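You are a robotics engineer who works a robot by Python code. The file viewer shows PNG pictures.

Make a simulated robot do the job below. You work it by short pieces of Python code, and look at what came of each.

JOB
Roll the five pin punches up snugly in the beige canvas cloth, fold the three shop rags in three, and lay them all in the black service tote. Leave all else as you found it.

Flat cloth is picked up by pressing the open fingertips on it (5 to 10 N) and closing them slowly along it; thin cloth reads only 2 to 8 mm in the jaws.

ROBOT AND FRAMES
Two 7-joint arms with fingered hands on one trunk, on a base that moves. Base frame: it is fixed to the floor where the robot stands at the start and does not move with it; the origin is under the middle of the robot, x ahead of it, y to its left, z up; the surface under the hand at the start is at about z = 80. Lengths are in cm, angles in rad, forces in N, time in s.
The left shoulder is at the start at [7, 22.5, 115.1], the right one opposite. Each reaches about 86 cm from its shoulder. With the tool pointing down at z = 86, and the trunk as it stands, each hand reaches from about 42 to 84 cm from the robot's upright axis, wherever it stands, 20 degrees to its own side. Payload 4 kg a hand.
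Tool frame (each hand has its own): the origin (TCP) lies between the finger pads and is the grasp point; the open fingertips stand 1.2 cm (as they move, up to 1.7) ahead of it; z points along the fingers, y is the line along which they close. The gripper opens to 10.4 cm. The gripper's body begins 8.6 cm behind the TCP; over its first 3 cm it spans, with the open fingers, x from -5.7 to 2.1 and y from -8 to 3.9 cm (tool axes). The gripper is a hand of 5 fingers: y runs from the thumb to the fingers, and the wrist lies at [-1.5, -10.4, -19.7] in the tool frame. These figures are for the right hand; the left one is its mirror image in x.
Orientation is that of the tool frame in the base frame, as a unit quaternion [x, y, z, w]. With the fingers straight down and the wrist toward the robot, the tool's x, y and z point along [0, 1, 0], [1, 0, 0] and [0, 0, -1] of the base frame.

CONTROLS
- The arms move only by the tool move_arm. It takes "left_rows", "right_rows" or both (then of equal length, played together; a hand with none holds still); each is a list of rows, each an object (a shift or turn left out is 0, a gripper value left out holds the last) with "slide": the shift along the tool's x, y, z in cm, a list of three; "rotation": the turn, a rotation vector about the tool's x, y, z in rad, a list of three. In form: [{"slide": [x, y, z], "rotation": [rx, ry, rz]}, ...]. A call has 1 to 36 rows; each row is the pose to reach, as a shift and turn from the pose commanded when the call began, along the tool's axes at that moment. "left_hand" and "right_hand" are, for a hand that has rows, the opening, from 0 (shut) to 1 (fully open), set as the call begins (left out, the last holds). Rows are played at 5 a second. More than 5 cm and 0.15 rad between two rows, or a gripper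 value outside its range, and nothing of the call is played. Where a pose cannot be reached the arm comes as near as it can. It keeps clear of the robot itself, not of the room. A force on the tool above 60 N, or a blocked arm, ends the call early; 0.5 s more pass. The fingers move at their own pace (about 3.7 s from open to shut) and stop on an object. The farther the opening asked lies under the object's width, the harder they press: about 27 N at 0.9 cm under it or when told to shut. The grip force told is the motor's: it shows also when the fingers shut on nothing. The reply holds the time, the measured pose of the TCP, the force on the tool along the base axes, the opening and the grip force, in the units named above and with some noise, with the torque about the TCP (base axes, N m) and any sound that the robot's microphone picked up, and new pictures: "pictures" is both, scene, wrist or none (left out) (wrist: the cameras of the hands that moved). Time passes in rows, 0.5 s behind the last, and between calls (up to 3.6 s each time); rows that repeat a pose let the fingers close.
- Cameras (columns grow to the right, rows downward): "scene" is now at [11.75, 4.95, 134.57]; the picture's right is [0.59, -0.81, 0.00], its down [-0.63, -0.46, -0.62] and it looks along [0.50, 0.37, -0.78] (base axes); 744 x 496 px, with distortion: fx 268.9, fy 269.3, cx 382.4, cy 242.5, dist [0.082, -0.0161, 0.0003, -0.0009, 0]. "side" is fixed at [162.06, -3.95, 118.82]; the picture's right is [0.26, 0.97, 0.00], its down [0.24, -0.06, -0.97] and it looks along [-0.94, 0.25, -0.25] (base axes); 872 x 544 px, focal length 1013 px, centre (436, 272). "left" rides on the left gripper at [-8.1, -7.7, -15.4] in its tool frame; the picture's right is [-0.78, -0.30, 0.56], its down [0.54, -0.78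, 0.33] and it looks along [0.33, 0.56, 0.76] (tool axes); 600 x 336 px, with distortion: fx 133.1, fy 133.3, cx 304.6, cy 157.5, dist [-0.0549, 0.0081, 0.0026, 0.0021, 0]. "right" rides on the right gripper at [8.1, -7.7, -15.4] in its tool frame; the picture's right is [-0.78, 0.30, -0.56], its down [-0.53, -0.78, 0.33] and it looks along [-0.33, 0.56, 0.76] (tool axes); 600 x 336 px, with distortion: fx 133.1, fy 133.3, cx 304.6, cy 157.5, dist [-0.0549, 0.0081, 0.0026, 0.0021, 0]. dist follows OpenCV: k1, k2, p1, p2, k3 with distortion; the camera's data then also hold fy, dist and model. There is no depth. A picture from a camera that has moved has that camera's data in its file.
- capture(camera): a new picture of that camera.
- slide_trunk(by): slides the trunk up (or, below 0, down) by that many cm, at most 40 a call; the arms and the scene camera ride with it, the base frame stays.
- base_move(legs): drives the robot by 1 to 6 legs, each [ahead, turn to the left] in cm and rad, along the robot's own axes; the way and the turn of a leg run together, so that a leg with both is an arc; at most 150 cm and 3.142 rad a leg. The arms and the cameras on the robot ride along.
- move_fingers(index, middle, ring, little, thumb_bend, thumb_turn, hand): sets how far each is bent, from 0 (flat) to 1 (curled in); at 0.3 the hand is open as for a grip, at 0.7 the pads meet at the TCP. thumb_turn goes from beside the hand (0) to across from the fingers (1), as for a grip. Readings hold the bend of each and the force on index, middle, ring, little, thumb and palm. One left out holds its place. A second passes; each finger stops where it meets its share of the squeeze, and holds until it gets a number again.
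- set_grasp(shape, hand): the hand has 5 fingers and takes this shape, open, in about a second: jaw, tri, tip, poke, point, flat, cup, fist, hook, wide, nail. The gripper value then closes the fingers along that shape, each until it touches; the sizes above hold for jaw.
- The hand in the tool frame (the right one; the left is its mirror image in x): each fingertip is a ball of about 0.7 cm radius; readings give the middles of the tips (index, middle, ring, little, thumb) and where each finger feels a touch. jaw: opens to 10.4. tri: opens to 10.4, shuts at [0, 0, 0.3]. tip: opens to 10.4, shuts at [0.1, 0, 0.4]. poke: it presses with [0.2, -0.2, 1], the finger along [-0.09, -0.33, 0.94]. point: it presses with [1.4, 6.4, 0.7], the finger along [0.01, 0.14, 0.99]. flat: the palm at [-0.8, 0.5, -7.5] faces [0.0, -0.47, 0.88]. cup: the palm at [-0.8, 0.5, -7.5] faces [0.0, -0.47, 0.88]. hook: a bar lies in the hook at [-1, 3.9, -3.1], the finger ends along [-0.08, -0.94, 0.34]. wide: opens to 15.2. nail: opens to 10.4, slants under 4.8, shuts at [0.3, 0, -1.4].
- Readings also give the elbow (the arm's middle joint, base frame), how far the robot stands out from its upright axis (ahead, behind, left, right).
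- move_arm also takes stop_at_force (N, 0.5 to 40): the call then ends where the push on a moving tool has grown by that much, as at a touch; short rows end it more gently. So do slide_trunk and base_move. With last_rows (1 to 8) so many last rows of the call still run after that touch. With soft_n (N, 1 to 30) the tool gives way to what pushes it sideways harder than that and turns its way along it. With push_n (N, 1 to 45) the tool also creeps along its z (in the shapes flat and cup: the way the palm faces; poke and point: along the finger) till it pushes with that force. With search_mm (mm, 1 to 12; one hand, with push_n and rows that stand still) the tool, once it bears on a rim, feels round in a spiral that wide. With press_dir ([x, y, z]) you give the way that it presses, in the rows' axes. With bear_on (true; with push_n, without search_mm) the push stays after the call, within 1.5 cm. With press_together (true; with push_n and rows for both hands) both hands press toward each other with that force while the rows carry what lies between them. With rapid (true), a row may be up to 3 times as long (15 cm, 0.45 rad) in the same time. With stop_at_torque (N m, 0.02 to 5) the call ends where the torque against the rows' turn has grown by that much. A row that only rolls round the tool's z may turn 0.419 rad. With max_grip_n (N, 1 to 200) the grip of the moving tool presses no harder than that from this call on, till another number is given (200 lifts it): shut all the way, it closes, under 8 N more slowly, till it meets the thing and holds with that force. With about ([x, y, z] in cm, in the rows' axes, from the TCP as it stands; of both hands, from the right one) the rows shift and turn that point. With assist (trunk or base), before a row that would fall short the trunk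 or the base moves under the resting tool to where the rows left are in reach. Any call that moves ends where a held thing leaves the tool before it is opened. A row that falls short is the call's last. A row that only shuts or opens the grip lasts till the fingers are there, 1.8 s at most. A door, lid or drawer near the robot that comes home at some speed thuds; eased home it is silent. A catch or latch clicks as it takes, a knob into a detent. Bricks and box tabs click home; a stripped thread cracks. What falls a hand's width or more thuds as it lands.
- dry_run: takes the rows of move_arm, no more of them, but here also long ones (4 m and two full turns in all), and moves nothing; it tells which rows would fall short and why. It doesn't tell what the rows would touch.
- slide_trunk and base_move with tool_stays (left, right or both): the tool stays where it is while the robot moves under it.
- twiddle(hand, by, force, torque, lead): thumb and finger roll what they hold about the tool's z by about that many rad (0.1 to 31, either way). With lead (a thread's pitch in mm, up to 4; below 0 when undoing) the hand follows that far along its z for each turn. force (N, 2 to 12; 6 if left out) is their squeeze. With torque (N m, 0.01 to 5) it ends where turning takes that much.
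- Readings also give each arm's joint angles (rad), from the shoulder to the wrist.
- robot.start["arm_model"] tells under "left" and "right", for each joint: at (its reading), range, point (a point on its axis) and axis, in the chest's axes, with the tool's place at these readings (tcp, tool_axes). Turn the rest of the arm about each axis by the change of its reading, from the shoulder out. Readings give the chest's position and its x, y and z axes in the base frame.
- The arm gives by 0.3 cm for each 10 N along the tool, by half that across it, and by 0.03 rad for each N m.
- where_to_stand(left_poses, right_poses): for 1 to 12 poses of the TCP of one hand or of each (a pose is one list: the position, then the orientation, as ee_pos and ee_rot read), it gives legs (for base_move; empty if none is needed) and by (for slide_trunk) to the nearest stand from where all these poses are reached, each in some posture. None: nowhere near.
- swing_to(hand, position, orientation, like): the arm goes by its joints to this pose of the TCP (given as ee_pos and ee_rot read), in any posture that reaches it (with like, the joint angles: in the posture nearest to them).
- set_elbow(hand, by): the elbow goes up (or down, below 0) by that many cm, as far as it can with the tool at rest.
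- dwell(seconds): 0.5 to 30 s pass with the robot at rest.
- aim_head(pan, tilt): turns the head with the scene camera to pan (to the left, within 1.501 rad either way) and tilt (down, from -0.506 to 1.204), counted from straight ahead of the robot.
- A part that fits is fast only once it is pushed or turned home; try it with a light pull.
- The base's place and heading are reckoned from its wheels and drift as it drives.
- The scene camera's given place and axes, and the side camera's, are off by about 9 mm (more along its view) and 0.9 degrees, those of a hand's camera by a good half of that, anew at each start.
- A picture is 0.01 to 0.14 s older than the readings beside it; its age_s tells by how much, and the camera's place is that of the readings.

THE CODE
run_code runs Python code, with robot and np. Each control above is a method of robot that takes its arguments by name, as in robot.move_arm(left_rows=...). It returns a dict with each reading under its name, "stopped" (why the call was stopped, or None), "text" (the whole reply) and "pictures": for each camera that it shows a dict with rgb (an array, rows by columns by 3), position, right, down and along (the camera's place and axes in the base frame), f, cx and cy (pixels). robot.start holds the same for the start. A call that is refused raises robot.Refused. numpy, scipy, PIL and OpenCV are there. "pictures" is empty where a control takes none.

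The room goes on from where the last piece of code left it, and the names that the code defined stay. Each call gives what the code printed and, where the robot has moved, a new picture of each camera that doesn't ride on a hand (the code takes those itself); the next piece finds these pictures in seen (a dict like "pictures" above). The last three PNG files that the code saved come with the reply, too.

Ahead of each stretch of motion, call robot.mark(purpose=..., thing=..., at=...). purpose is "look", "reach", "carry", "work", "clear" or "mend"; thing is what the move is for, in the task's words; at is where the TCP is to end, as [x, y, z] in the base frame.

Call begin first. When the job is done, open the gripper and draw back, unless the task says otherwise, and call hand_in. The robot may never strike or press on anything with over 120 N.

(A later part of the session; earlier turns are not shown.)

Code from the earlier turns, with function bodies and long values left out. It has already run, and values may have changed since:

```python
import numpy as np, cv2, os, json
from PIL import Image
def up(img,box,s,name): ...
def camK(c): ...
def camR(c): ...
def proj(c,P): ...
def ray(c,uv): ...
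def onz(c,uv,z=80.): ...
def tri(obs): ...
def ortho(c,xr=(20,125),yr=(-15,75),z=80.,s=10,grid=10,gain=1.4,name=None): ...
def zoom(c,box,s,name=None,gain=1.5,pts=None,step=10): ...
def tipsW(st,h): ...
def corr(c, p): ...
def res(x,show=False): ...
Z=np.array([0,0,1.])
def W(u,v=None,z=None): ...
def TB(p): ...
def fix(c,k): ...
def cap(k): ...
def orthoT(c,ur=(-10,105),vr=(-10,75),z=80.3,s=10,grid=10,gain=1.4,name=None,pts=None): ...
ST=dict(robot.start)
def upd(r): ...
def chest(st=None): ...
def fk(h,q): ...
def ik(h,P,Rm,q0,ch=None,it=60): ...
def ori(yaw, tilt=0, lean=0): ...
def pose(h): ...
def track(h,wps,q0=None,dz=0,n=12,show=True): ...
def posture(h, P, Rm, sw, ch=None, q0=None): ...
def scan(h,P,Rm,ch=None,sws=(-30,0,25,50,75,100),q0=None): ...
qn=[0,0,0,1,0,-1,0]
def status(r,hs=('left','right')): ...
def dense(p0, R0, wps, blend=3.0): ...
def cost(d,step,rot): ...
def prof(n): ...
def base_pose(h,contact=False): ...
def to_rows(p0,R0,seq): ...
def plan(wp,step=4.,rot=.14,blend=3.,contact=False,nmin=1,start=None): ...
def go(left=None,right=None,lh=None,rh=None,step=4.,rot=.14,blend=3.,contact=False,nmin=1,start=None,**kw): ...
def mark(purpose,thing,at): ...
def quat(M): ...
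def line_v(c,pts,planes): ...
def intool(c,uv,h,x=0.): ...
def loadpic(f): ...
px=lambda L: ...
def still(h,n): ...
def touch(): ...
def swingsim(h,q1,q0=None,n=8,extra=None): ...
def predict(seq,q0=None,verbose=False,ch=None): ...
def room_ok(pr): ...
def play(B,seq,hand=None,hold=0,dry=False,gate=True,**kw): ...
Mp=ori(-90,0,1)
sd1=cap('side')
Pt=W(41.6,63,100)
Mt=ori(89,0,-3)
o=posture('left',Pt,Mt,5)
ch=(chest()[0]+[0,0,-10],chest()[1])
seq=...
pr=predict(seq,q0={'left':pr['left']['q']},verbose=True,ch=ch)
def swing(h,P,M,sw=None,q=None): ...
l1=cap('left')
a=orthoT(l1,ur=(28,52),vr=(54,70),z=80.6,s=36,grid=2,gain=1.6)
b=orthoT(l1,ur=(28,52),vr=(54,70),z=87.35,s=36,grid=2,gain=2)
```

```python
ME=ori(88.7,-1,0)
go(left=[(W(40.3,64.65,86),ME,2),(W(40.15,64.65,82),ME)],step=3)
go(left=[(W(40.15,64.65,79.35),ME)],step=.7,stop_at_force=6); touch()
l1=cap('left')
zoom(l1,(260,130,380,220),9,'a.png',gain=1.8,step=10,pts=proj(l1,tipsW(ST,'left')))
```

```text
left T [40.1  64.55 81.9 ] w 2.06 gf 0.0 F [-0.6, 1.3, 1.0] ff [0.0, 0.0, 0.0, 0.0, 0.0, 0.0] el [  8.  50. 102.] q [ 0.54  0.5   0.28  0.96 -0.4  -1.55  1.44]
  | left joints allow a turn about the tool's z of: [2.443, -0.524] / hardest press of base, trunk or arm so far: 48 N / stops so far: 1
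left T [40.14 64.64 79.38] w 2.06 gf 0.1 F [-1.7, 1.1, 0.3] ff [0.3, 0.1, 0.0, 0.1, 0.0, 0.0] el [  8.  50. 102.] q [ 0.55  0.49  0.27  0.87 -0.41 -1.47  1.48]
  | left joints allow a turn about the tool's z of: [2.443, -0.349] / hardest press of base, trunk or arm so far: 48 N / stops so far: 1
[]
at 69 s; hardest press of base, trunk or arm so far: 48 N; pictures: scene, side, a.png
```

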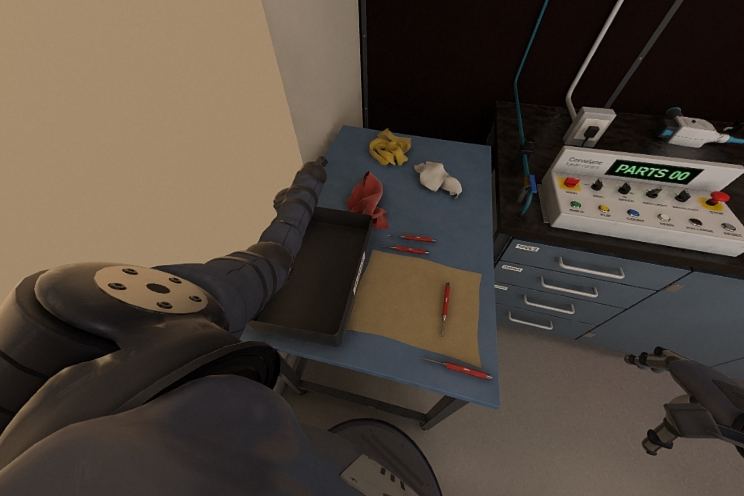

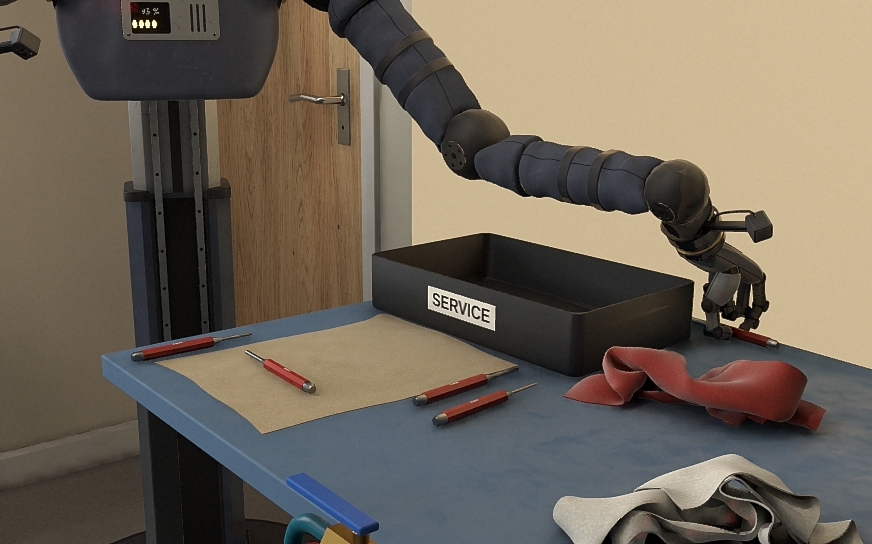

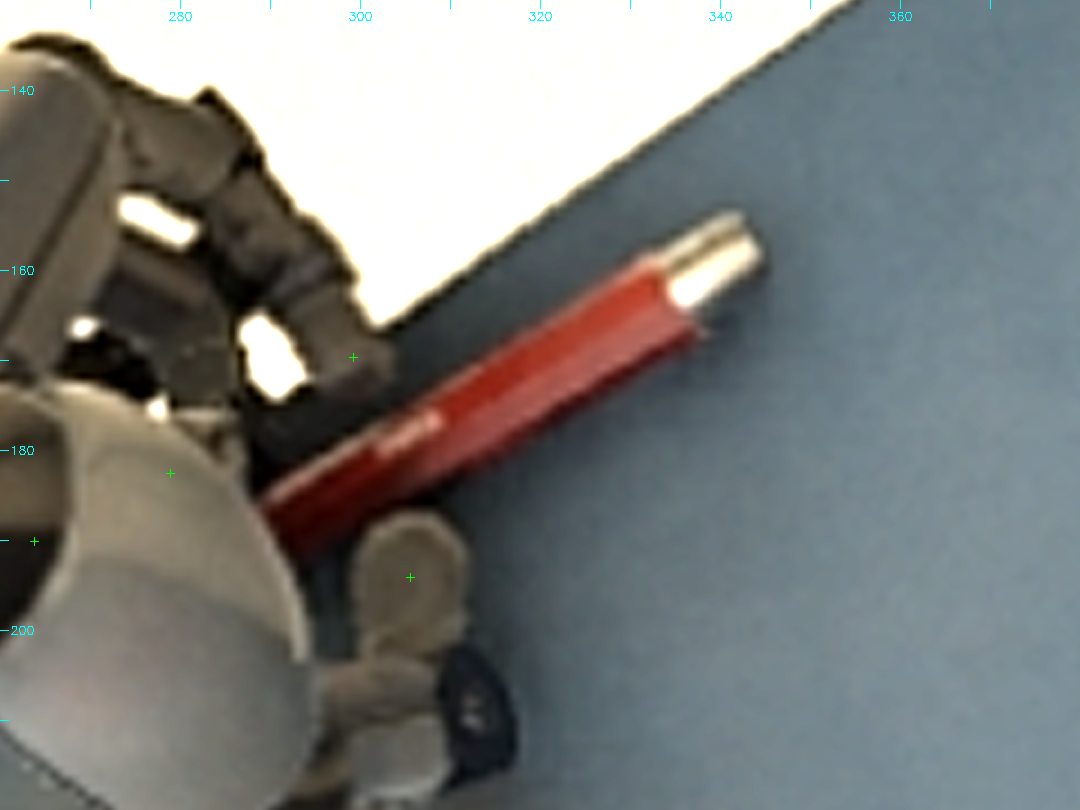

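```python
def nailshut(h,n=4,f=6):
    r=status(robot.move_arm(**still(h,n),**{h+'_hand':0},max_grip_n=f,push_n=3),(h,)); touch(); return r
def naillift(h,zs=(.6,1.4,2.2,3.4,5,7,9,10.6,11.4),M=None):
    p,M0=pose(h); M=M0 if M is None else M
    play({h:base_pose(h,True)},{h:[(p+Z*z,M) for z in zs]}); touch()
nailshut('left')
if .4<ST['left_gripper_width']<1.3:
    mark('carry','second pin punch',W(19,13.8,80.8))
    naillift('left',M=ME)
    for wp in ([(W(41,52,93),ori(60),5),(W(34,28,92),ori(0),6),(W(19,13.8,85),ori(-90))],[(W(41,48,93),ori(40),8),(W(28,24,92),ori(-30),6),(W(19,13.8,85),ori(-90))]):
        pr=go(left=wp,dry=True); print(pr['left']['E'][:,1].round(0))
```

```text
left T [40.14 64.68 79.32] w 0.7 gf 5.8 F [-0.2, 1.3, 2.7] ff [7.8, 0.0, 0.1, 0.1, 5.9, 0.0] el [  8.  50. 102.] q [ 0.55  0.49  0.27  0.86 -0.41 -1.47  1.48]
  | left joints allow a turn about the tool's z of: [2.443, -0.349] / hardest press of base, trunk or arm so far: 48 N / stops so far: 1
['left_touch: [[-0.32, 0.65, -1.24], -, -, -, [-0.3, -0.73, -1.46]]']
left T [40.13 64.68 90.65] w 0.67 gf 6.3 F [-0.9, 1.4, -1.8] ff [5.2, 0.0, 0.1, 0.1, 5.1, 0.0] el [  8.  51. 103.] q [ 0.57  0.54  0.3   1.17 -0.4  -1.75  1.3 ]
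  | left joints allow a turn about the tool's z of: [2.793, -0.698] / hardest press of base, trunk or arm so far: 48 N / stops so far: 1
['left_touch: [[-0.37, 0.47, -1.37], -, -, -, [-0.36, -0.74, -1.51]]']
 pred left n 24 err 0.0 margin 0.23 q [ 0.36  0.43 -0.52  1.78  0.92 -1.32 -0.59] elbow end [ 3. 49. 97.] min [ 0. 46. 96.] max [  8.  51. 102.]
 dry: None | every row is in reach
[51. 50. 49. 49. 48. 48. 48. 47. 47. 47. 46. 46. 47. 48. 49. 49. 50. 50. 50. 50. 50. 49. 49. 49.]
 pred left n 24 err 0.0 margin 0.26 q [ 0.35  0.41 -0.49  1.78  0.91 -1.34 -0.6 ] elbow end [ 2. 48. 97.] min [-0. 48. 96.] max [  8.  51. 102.]
 dry: None | every row is in reach
[51. 51. 50. 50. 50. 50. 50. 50. 50. 50. 50. 50. 50. 50. 49. 49. 50. 50. 50. 50. 50. 49. 49. 48.]
at 73 s; hardest press of base, trunk or arm so far: 48 N; pictures: scene, side
```

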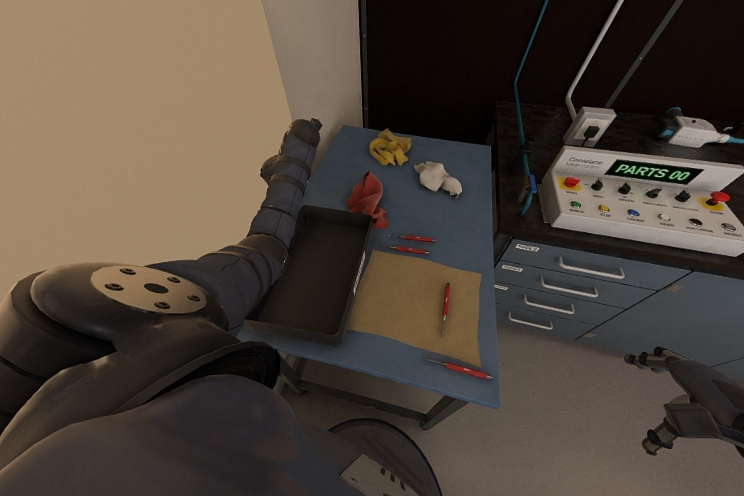

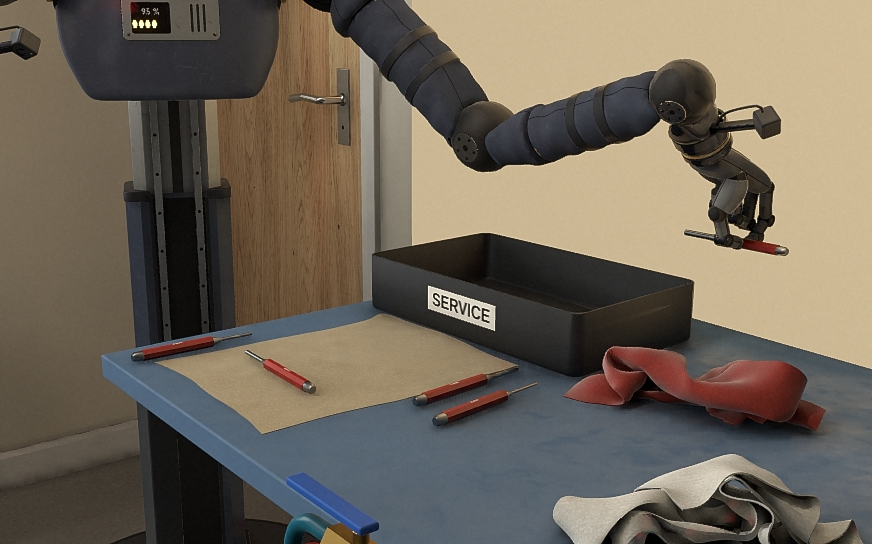

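```python
Mp=ori(-90.5,0,0)
go(left=[(W(41,48,93),ori(40),8),(W(28,24,92),ori(-30),6),(W(19.3,13.95,85),Mp,2),(W(19.3,13.95,81.6),Mp)],step=3.5,rot=.13); touch()
l1=cap('left'); sd1=cap('side')
zoom(sd1,(200,290,400,440),6,'a.png',gain=1.3,step=10)
a=orthoT(l1,ur=(6,34),vr=(6,22),z=80.75,s=30,grid=2,gain=1.3); b=orthoT(l1,ur=(6,34),vr=(6,22),z=83.0,s=30,grid=2,gain=1.3)
Image.fromarray(np.hstack([a,b])).save('b.png')
```

```text
left T [19.53 13.89 81.36] w 0.67 gf 5.9 F [-1.2, -0.9, -1.3] ff [4.8, 0.1, 0.0, 0.1, 4.8, 0.1] el [ 2. 48. 97.] q [ 0.34  0.41 -0.53  1.68  0.92 -1.25 -0.67]
  | left joints allow a turn about the tool's z of: [2.793, -1.571] / hardest press of base, trunk or arm so far: 48 N / stops so far: 1
['left_touch: [[-0.41, 0.4, -1.37], -, -, -, [-0.25, -0.77, -1.47]]']
at 79 s; hardest press of base, trunk or arm so far: 48 N; pictures: scene, side, a.png, b.png
```

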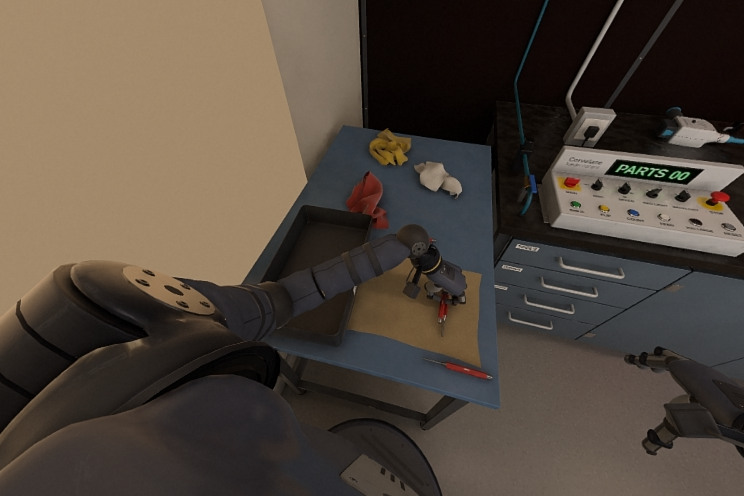

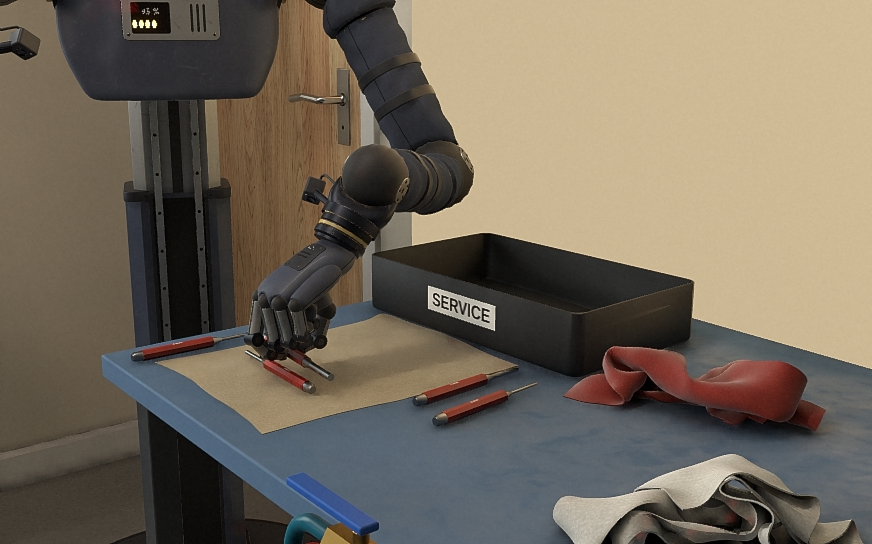

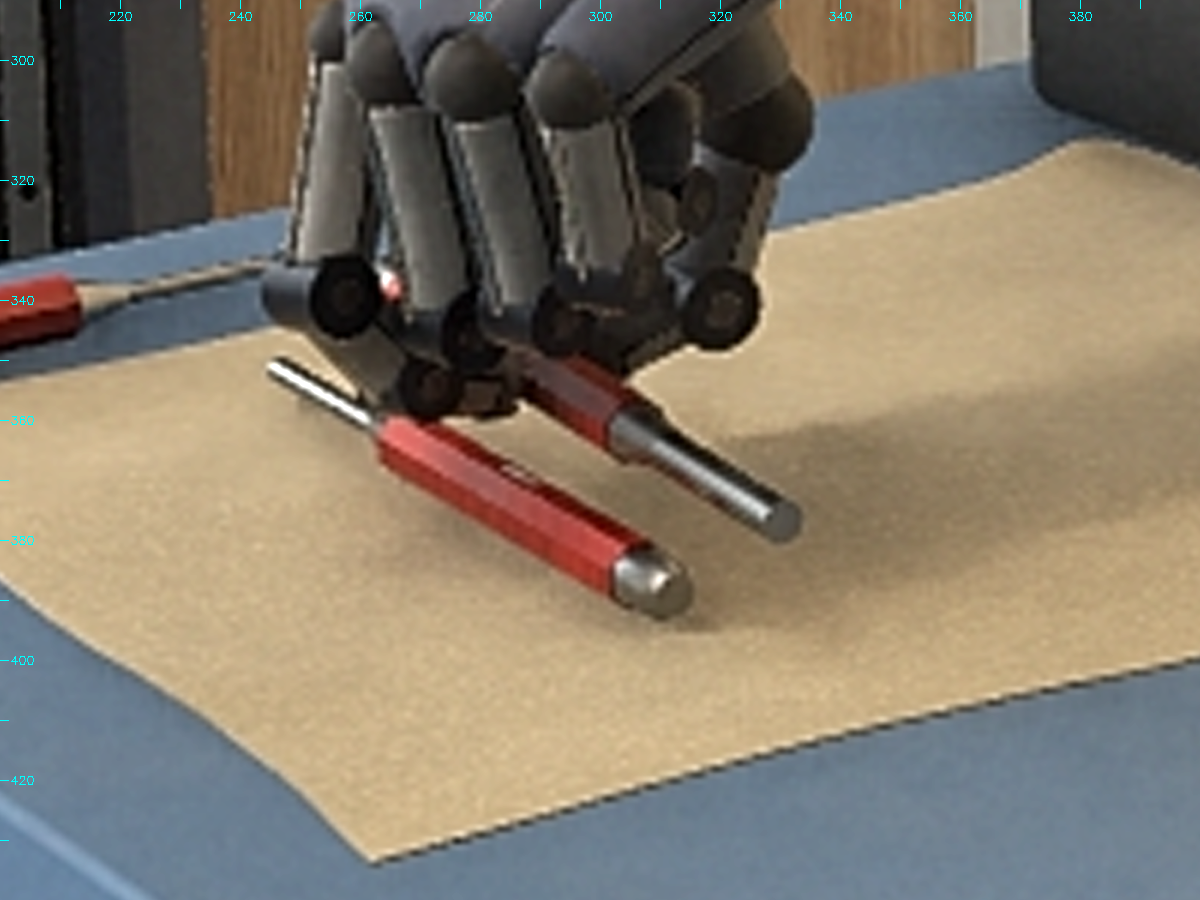

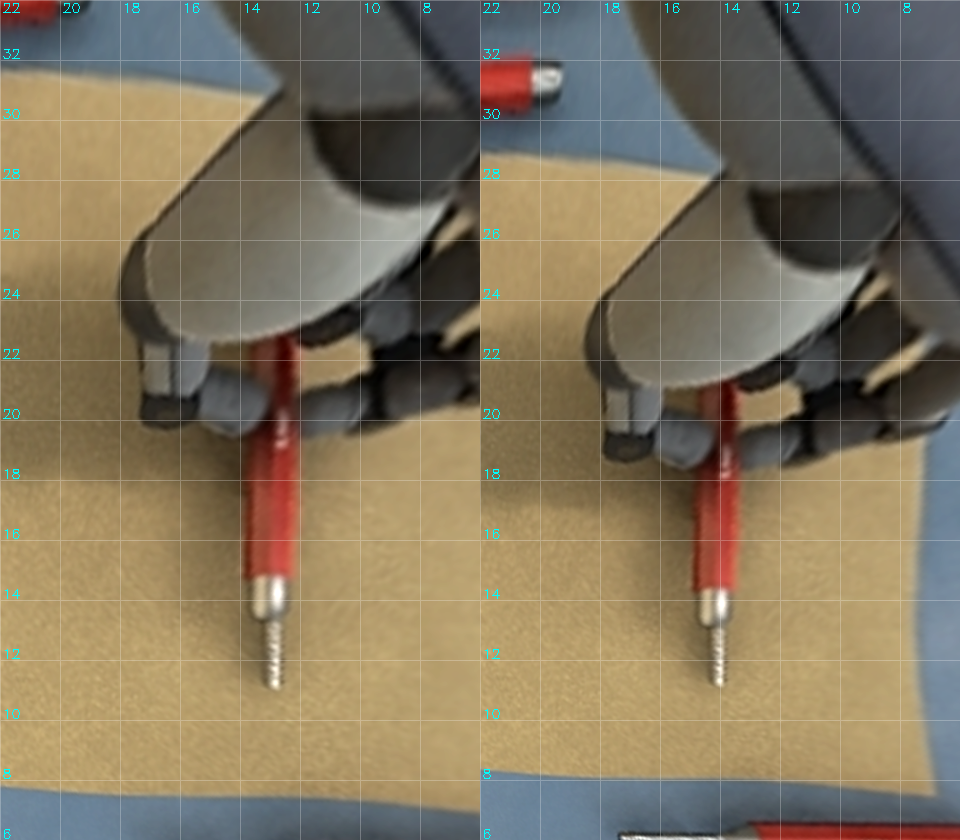

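```python
go(left=[(W(19.4,14.1,80.85),Mp)],nmin=2); touch()
mark('clear','second pin punch',W(19,15,90))
status(robot.move_arm(**still('left',2),left_hand=0.2),('left',)); touch()
go(left=[(W(19.4,14.1,84),Mp,2),(W(14,18,95),ori(-60))])
l1=cap('left'); sd1=cap('side')
zoom(sd1,(200,320,400,440),6,'a.png',gain=1.3,step=10)
orthoT(l1,ur=(6,34),vr=(2,22),z=80.75,s=30,grid=2,gain=1.3,name='b.png')
```

```text
left T [19.37 14.14 80.88] w 0.67 gf 6.0 F [-0.1, 0.8, -1.7] ff [5.0, 0.0, 0.0, 0.0, 4.8, 0.0] el [ 2. 49. 97.] q [ 0.33  0.42 -0.52  1.68  0.93 -1.23 -0.69]
  | left joints allow a turn about the tool's z of: [2.793, -1.571] / hardest press of base, trunk or arm so far: 48 N / stops so far: 1
['left_touch: [[-0.36, 0.43, -1.48], -, -, -, [-0.34, -0.81, -1.49]]']
left T [19.38 14.12 80.87] w 2.0 gf 0.1 F [0.4, 1.0, -0.9] ff [0.1, 0.0, 0.0, 0.1, 0.0, 0.1] el [ 2. 49. 97.] q [ 0.33  0.42 -0.52  1.68  0.93 -1.23 -0.69]
  | left joints allow a turn about the tool's z of: [2.793, -1.571] / hardest press of base, trunk or arm so far: 48 N / stops so far: 1
[]
left T [13.99 17.95 95.04] w 2.0 gf 0.1 F [-1.2, 0.9, -0.1] ff [0.1, 0.1, 0.1, 0.0, 0.0, 0.1] el [-0. 50. 96.] q [ 0.24  0.44 -0.39  2.31  0.58 -1.62  0.1 ]
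  | left joints allow a turn about the tool's z of: [3.84, -1.222] / hardest press of base, trunk or arm so far: 48 N / stops so far: 1
at 83 s; hardest press of base, trunk or arm so far: 48 N; pictures: scene, side, a.png, b.png
```

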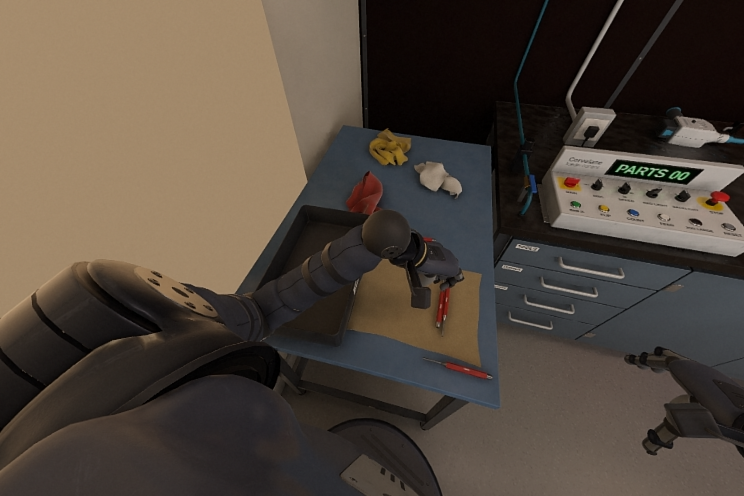

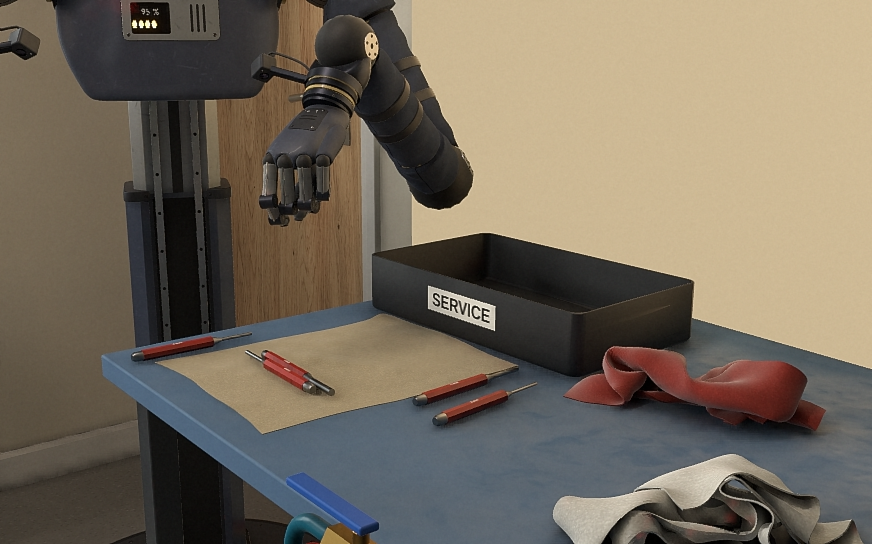

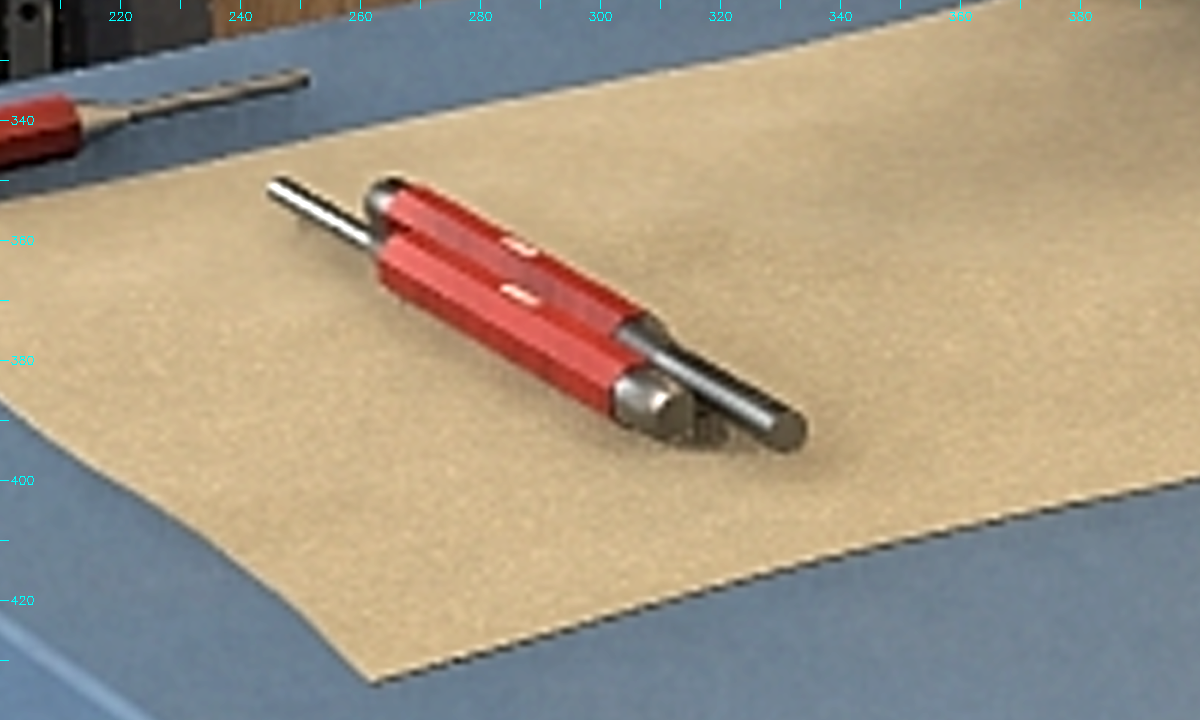

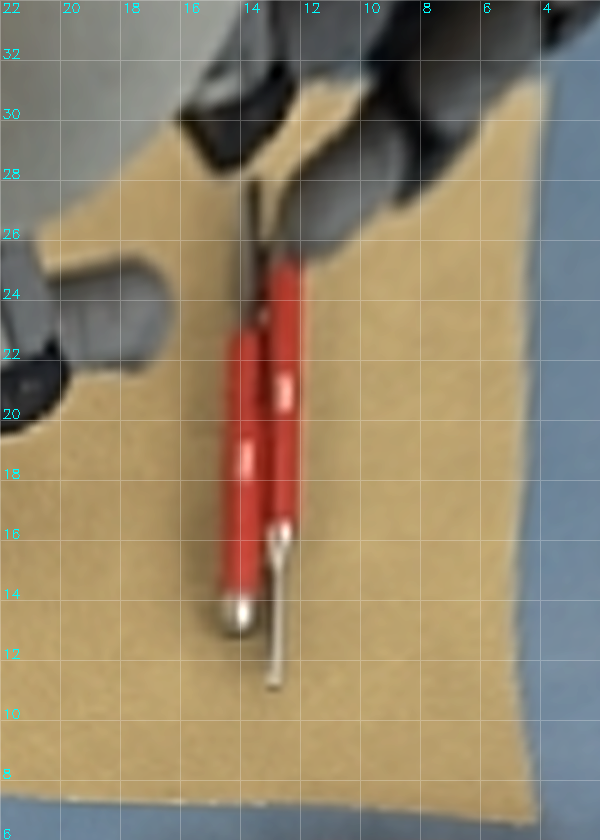

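```python
mark('reach','third pin punch',W(5,8.1,79.35))
MA=ori(-1,0,0)
wp=[(W(5.0,8.1,86),MA,2),(W(5.0,8.1,82.5),MA)]
go(left=wp,dry=True)
go(left=wp,lh=0.195)
l1=cap('left')
orthoT(l1,ur=(-2,12),vr=(-2,20),z=80.6,s=40,grid=2,gain=1.3,name='b.png')
```

```text
pred left n 10 err 0.0 margin 0.18 q [-0.02 -0.07 -0.88  1.92 -0.67 -1.69  1.07] elbow end [-15.  38.  92.] min [-15.  37.  92.] max [-1. 49. 96.]
 dry: None | every row is in reach
left T [ 5.05  8.2  82.42] w 2.0 gf 0.1 F [-0.5, -0.2, 0.8] ff [0.0, 0.0, 0.0, 0.1, 0.0, 0.1] el [-11.  39.  92.] q [ 0.06 -0.   -0.95  1.92 -0.58 -1.75  1.16]
  | left joints allow a turn about the tool's z of: [5.061, -0.175] / hardest press of base, trunk or arm so far: 48 N / stops so far: 1
at 86 s; hardest press of base, trunk or arm so far: 48 N; pictures: scene, side, b.png
```

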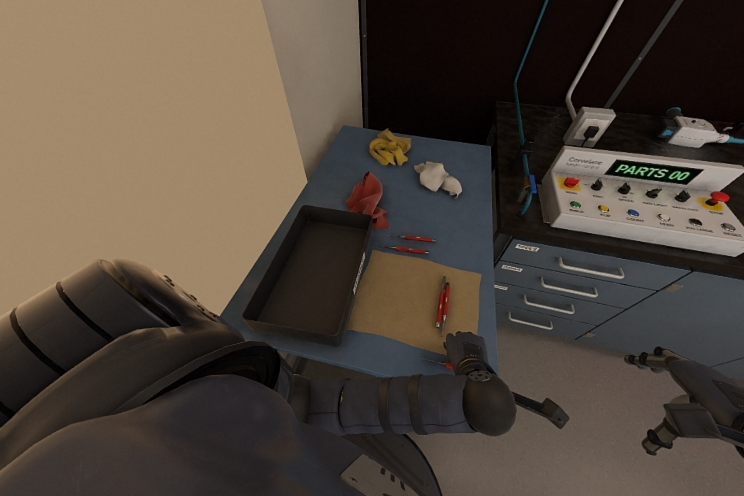

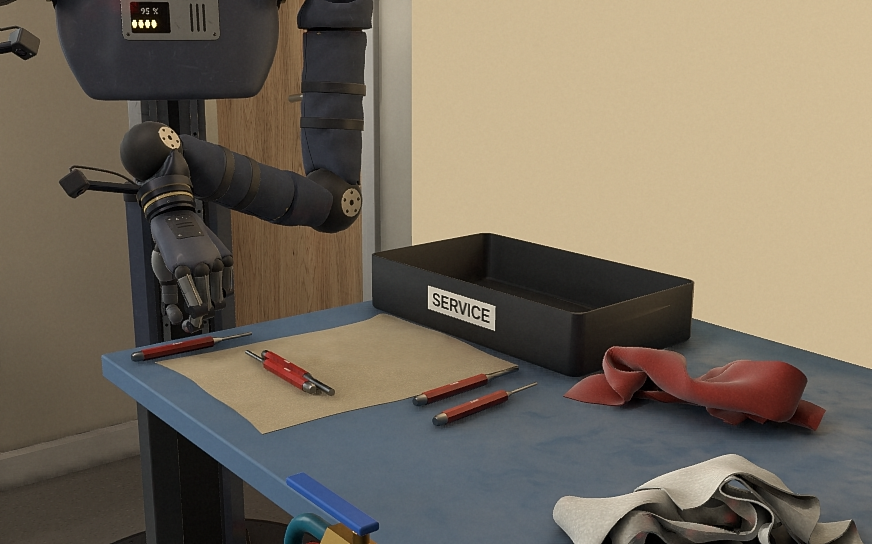

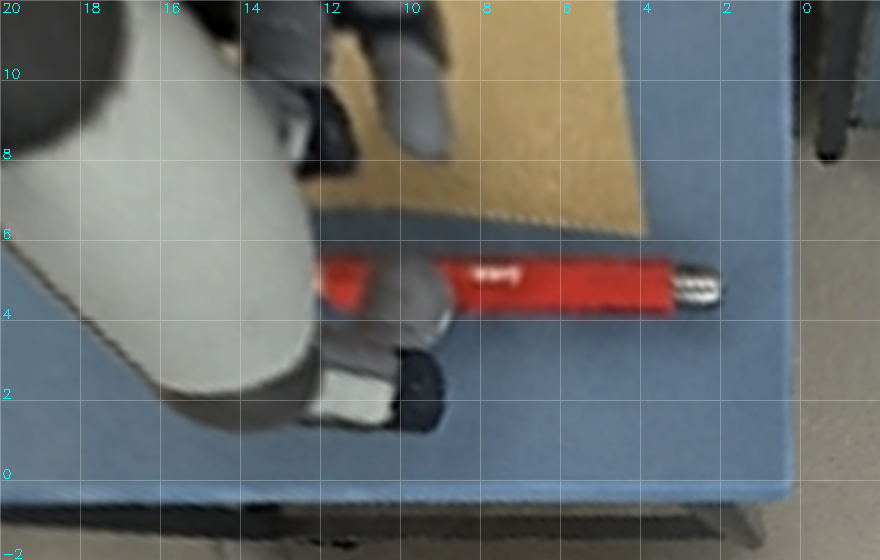

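```python
MA=ori(0,-1,0)
go(left=[(W(4.85,8.3,79.35),MA)],step=.9,stop_at_force=6); touch()
nailshut('left')
if .4<ST['left_gripper_width']<1.3:
    mark('carry','third pin punch',W(19.3,15.3,80.85))
    p,_=pose('left'); Mp=ori(-91.3)
    B,seq,n=plan({'left':[(W(6,9,86),ori(-5),2),(W(18,15,86),ori(-85),3),(W(19.3,15.3,84),Mp,1),(W(19.3,15.3,81.3),Mp)]},step=3.5,rot=.13,start={'left':(p+Z*2.2,MA)})
    play({'left':base_pose('left',True)},{'left':[(p+Z*z,MA) for z in(.6,1.4,2.2)]+seq['left']}); touch()
l1=cap('left'); sd1=cap('side')
zoom(sd1,(200,290,400,440),6,'a.png',gain=1.3,step=10)
a=orthoT(l1,ur=(6,34),vr=(6,22),z=80.75,s=30,grid=2,gain=1.3); b=orthoT(l1,ur=(6,34),vr=(6,22),z=pose('left')[0][2]+1.4,s=30,grid=2,gain=1.3)
Image.fromarray(np.hstack([a,b])).save('b.png')
```

```text
left T [ 4.9   8.25 79.42] w 2.0 gf 0.1 F [0.0, -0.1, 0.7] ff [0.0, 0.0, 0.1, 0.0, 0.0, 0.0] el [-12.  39.  92.] q [ 0.04  0.01 -0.96  1.84 -0.61 -1.67  1.24]
  | left joints allow a turn about the tool's z of: [5.061, -0.349] / hardest press of base, trunk or arm so far: 48 N / stops so far: 1
[]
left T [ 4.84  8.21 79.28] w 0.7 gf 6.2 F [-1.4, 0.3, 4.1] ff [6.0, 0.1, 0.0, 0.0, 7.8, 0.0] el [-12.  39.  92.] q [ 0.03  0.01 -0.96  1.84 -0.61 -1.66  1.24]
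  | left joints allow a turn about the tool's z of: [5.061, -0.175] / hardest press of base, trunk or arm so far: 48 N / stops so far: 1
['left_touch: [[-0.27, 0.53, -1.36], -, -, -, [-0.31, -0.71, -1.47]]']
left T [19.33 15.45 81.24] w 0.64 gf 5.7 F [-0.4, 0.4, -0.8] ff [4.8, 0.0, 0.0, 0.0, 4.4, 0.0] el [  6.  53. 101.] q [ 0.48  0.63 -0.81  1.7   1.09 -1.04 -0.56]
  | left joints allow a turn about the tool's z of: [2.793, -2.269] / hardest press of base, trunk or arm so far: 48 N / stops so far: 1
['left_touch: [[-0.37, 0.33, -1.2], -, -, -, [-0.29, -0.77, -1.33]]']
at 94 s; hardest press of base, trunk or arm so far: 48 N; pictures: scene, side, a.png, b.png
```

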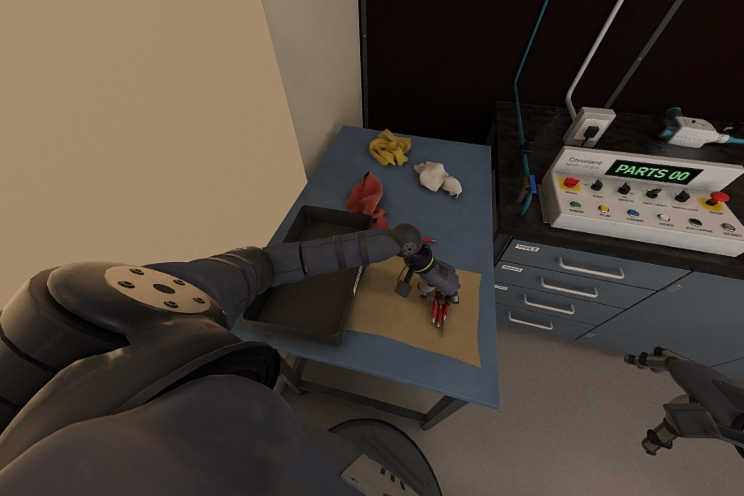

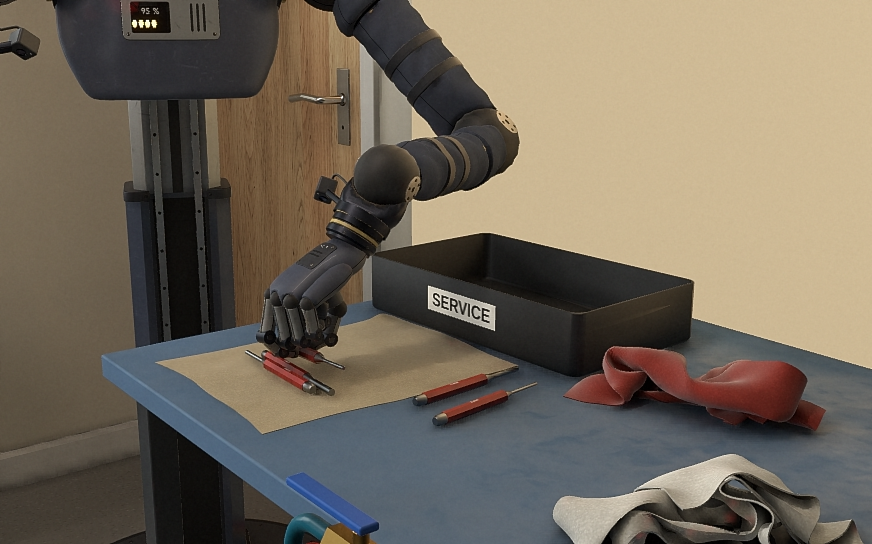

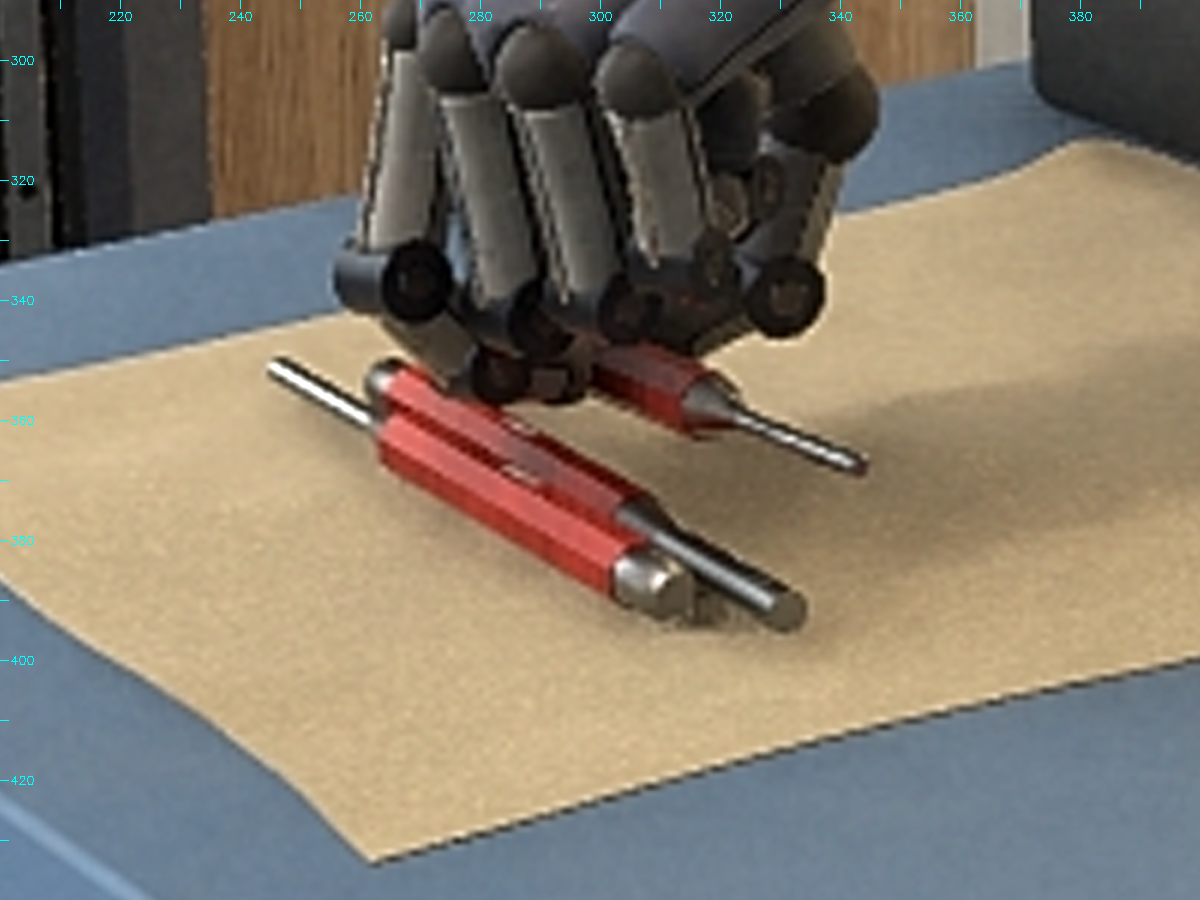

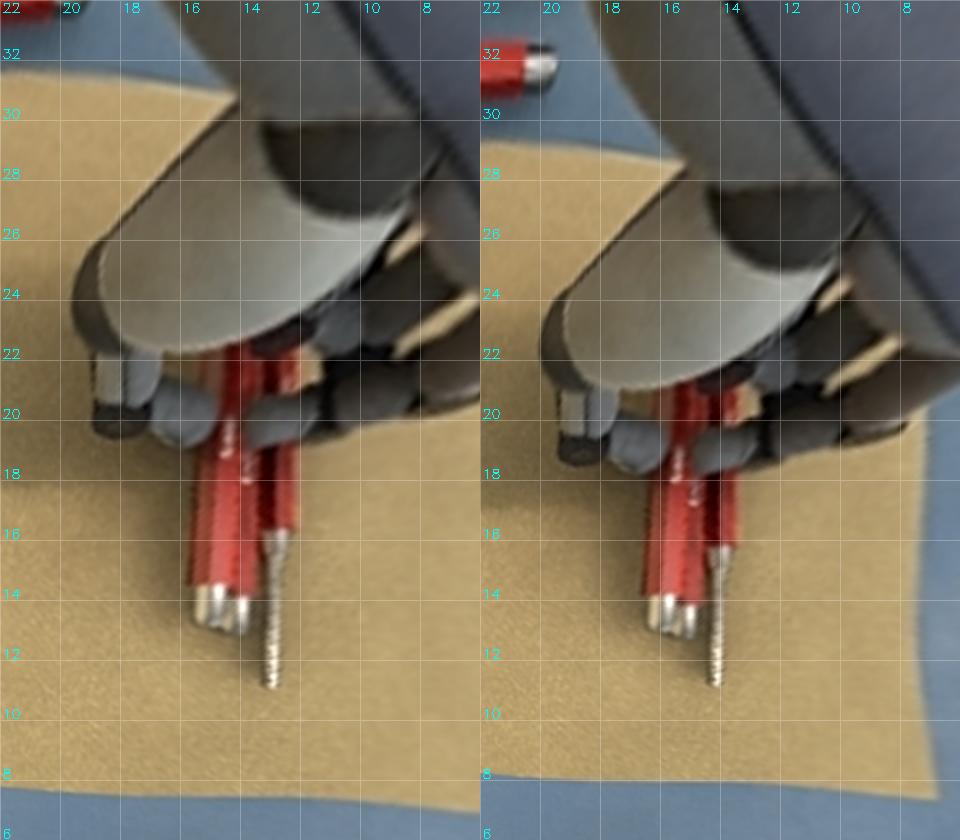

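```python
go(left=[(W(19.4,15.25,80.85),Mp)],nmin=2)
status(robot.move_arm(**still('left',2),left_hand=0.2),('left',))
mark('reach','fourth pin punch',W(34.8,25.4,79.35))
MB=ori(4,-1,0)
go(left=[(W(19.4,15.3,85),Mp,2),(W(33,24,87),ori(-5),3),(W(34.8,25.4,82.5),MB)])
l1=cap('left'); sd1=cap('side')
zoom(sd1,(200,320,400,440),6,'a.png',gain=1.3,step=10)
orthoT(l1,ur=(8,46),vr=(8,36),z=80.6,s=28,grid=2,gain=1.3,name='b.png')
```

```text
left T [19.33 15.16 80.89] w 0.64 gf 6.3 F [-0.1, -0.3, -0.4] ff [4.8, 0.0, 0.0, 0.0, 4.4, 0.1] el [  6.  53. 101.] q [ 0.47  0.62 -0.81  1.69  1.1  -1.03 -0.58]
  | left joints allow a turn about the tool's z of: [2.793, -2.269] / hardest press of base, trunk or arm so far: 48 N / stops so far: 1
left T [19.36 15.18 80.87] w 2.0 gf 0.0 F [0.1, 0.2, 0.8] ff [0.1, 0.1, 0.0, 0.0, 0.0, 0.0] el [  6.  53. 101.] q [ 0.48  0.62 -0.81  1.69  1.1  -1.03 -0.58]
  | left joints allow a turn about the tool's z of: [2.793, -2.269] / hardest press of base, trunk or arm so far: 48 N / stops so far: 1
left T [34.81 25.38 82.48] w 2.0 gf 0.0 F [-0.2, 1.3, -0.1] ff [0.0, 0.0, 0.1, 0.1, 0.1, 0.0] el [ 3. 49. 98.] q [ 0.38  0.44 -0.48  1.63  0.03 -1.36  0.94]
  | left joints allow a turn about the tool's z of: [2.793, -2.269] / hardest press of base, trunk or arm so far: 48 N / stops so far: 1
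at 100 s; hardest press of base, trunk or arm so far: 48 N; pictures: scene, side, a.png, b.png
```

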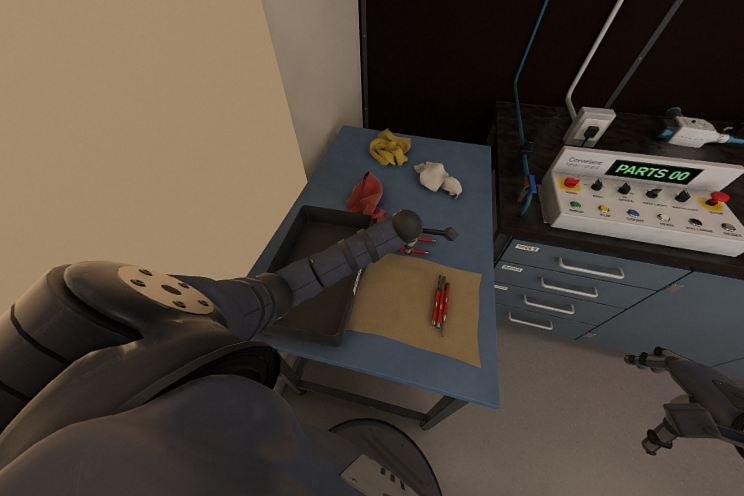

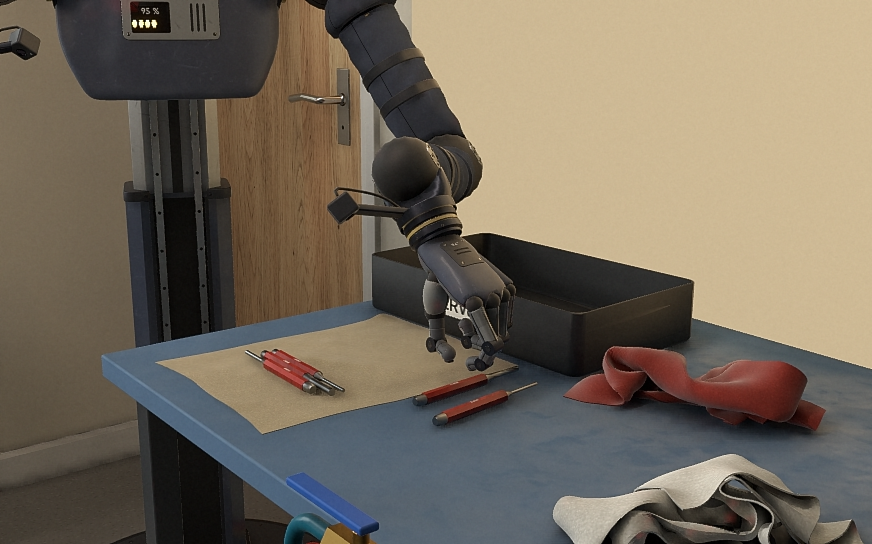

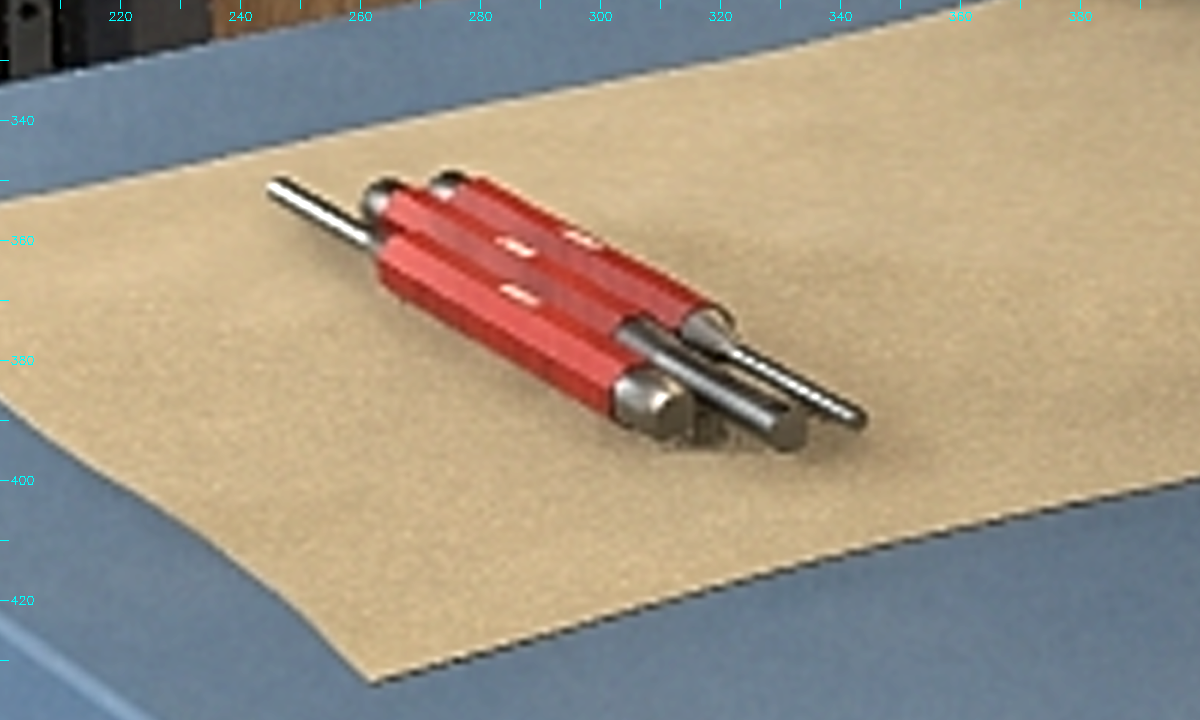

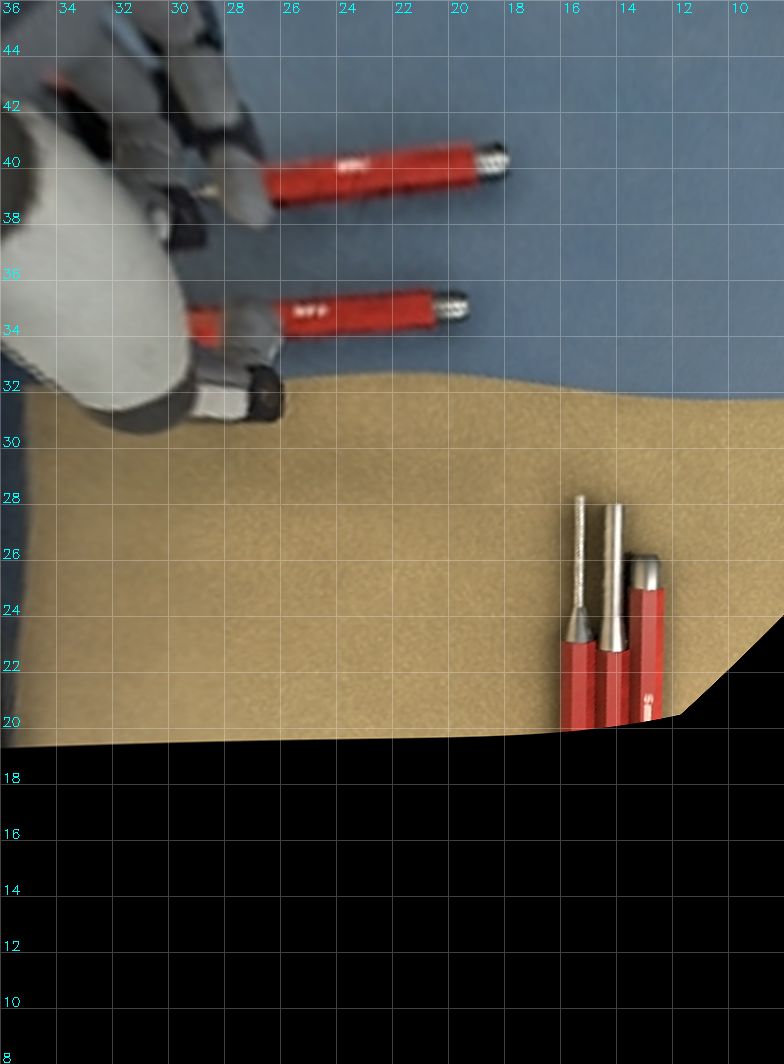

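```python
go(left=[(W(34.45,25.8,79.35),MB)],step=.9,stop_at_force=6); touch()
if pose('left')[0][2]<79.55:
  nailshut('left')
  if .4<ST['left_gripper_width']<1.3:
    mark('carry','fourth pin punch',W(19.6,13.3,80.85))
    p,_=pose('left'); Mp=ori(-91)
    B,seq,n=plan({'left':[(W(33,24,86),ori(0),2),(W(21,14.5,86),ori(-85),3),(W(19.6,13.25,84),Mp,1),(W(19.6,13.25,81.5),Mp)]},step=3.5,rot=.13,start={'left':(p+Z*2.2,MB)})
    play({'left':base_pose('left',True)},{'left':[(p+Z*z,MB) for z in(.6,1.4,2.2)]+seq['left']}); touch()
l1=cap('left'); sd1=cap('side')
zoom(sd1,(200,290,400,440),6,'a.png',gain=1.3,step=10)
a=orthoT(l1,ur=(6,34),vr=(6,22),z=80.75,s=30,grid=2,gain=1.3); b=orthoT(l1,ur=(6,34),vr=(6,22),z=pose('left')[0][2]+1.4,s=30,grid=2,gain=1.3)
Image.fromarray(np.hstack([a,b])).save('b.png')
```

```text
left T [34.44 25.8  79.38] w 2.0 gf 0.0 F [-0.5, 0.5, 1.6] ff [0.1, 0.0, 0.0, 0.0, 0.0, 0.0] el [ 2. 49. 97.] q [ 0.34  0.43 -0.49  1.57  0.   -1.28  0.96]
  | left joints allow a turn about the tool's z of: [2.618, -2.094] / hardest press of base, trunk or arm so far: 48 N / stops so far: 1
[]
left T [34.49 25.78 79.26] w 0.72 gf 5.6 F [-1.9, 0.9, 3.0] ff [6.3, 0.0, 0.0, 0.1, 6.0, 0.0] el [ 2. 49. 97.] q [ 0.34  0.43 -0.49  1.57 -0.   -1.27  0.96]
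  | left joints allow a turn about the tool's z of: [2.618, -2.094] / hardest press of base, trunk or arm so far: 48 N / stops so far: 1
['left_touch: [[-0.4, 0.48, -1.33], -, -, -, [-0.35, -0.68, -1.44]]']
left T [19.43 13.38 81.44] w 0.67 gf 5.9 F [0.4, 1.4, 0.6] ff [5.3, 0.0, 0.0, 0.0, 5.3, 0.1] el [  6.  51. 101.] q [ 0.5   0.57 -0.81  1.67  1.06 -1.06 -0.55]
  | left joints allow a turn about the tool's z of: [2.793, -2.269] / hardest press of base, trunk or arm so far: 48 N / stops so far: 1
['left_touch: [[-0.27, 0.5, -1.43], -, -, -, [-0.25, -0.82, -1.47]]']
at 108 s; hardest press of base, trunk or arm so far: 48 N; pictures: scene, side, a.png, b.png
```

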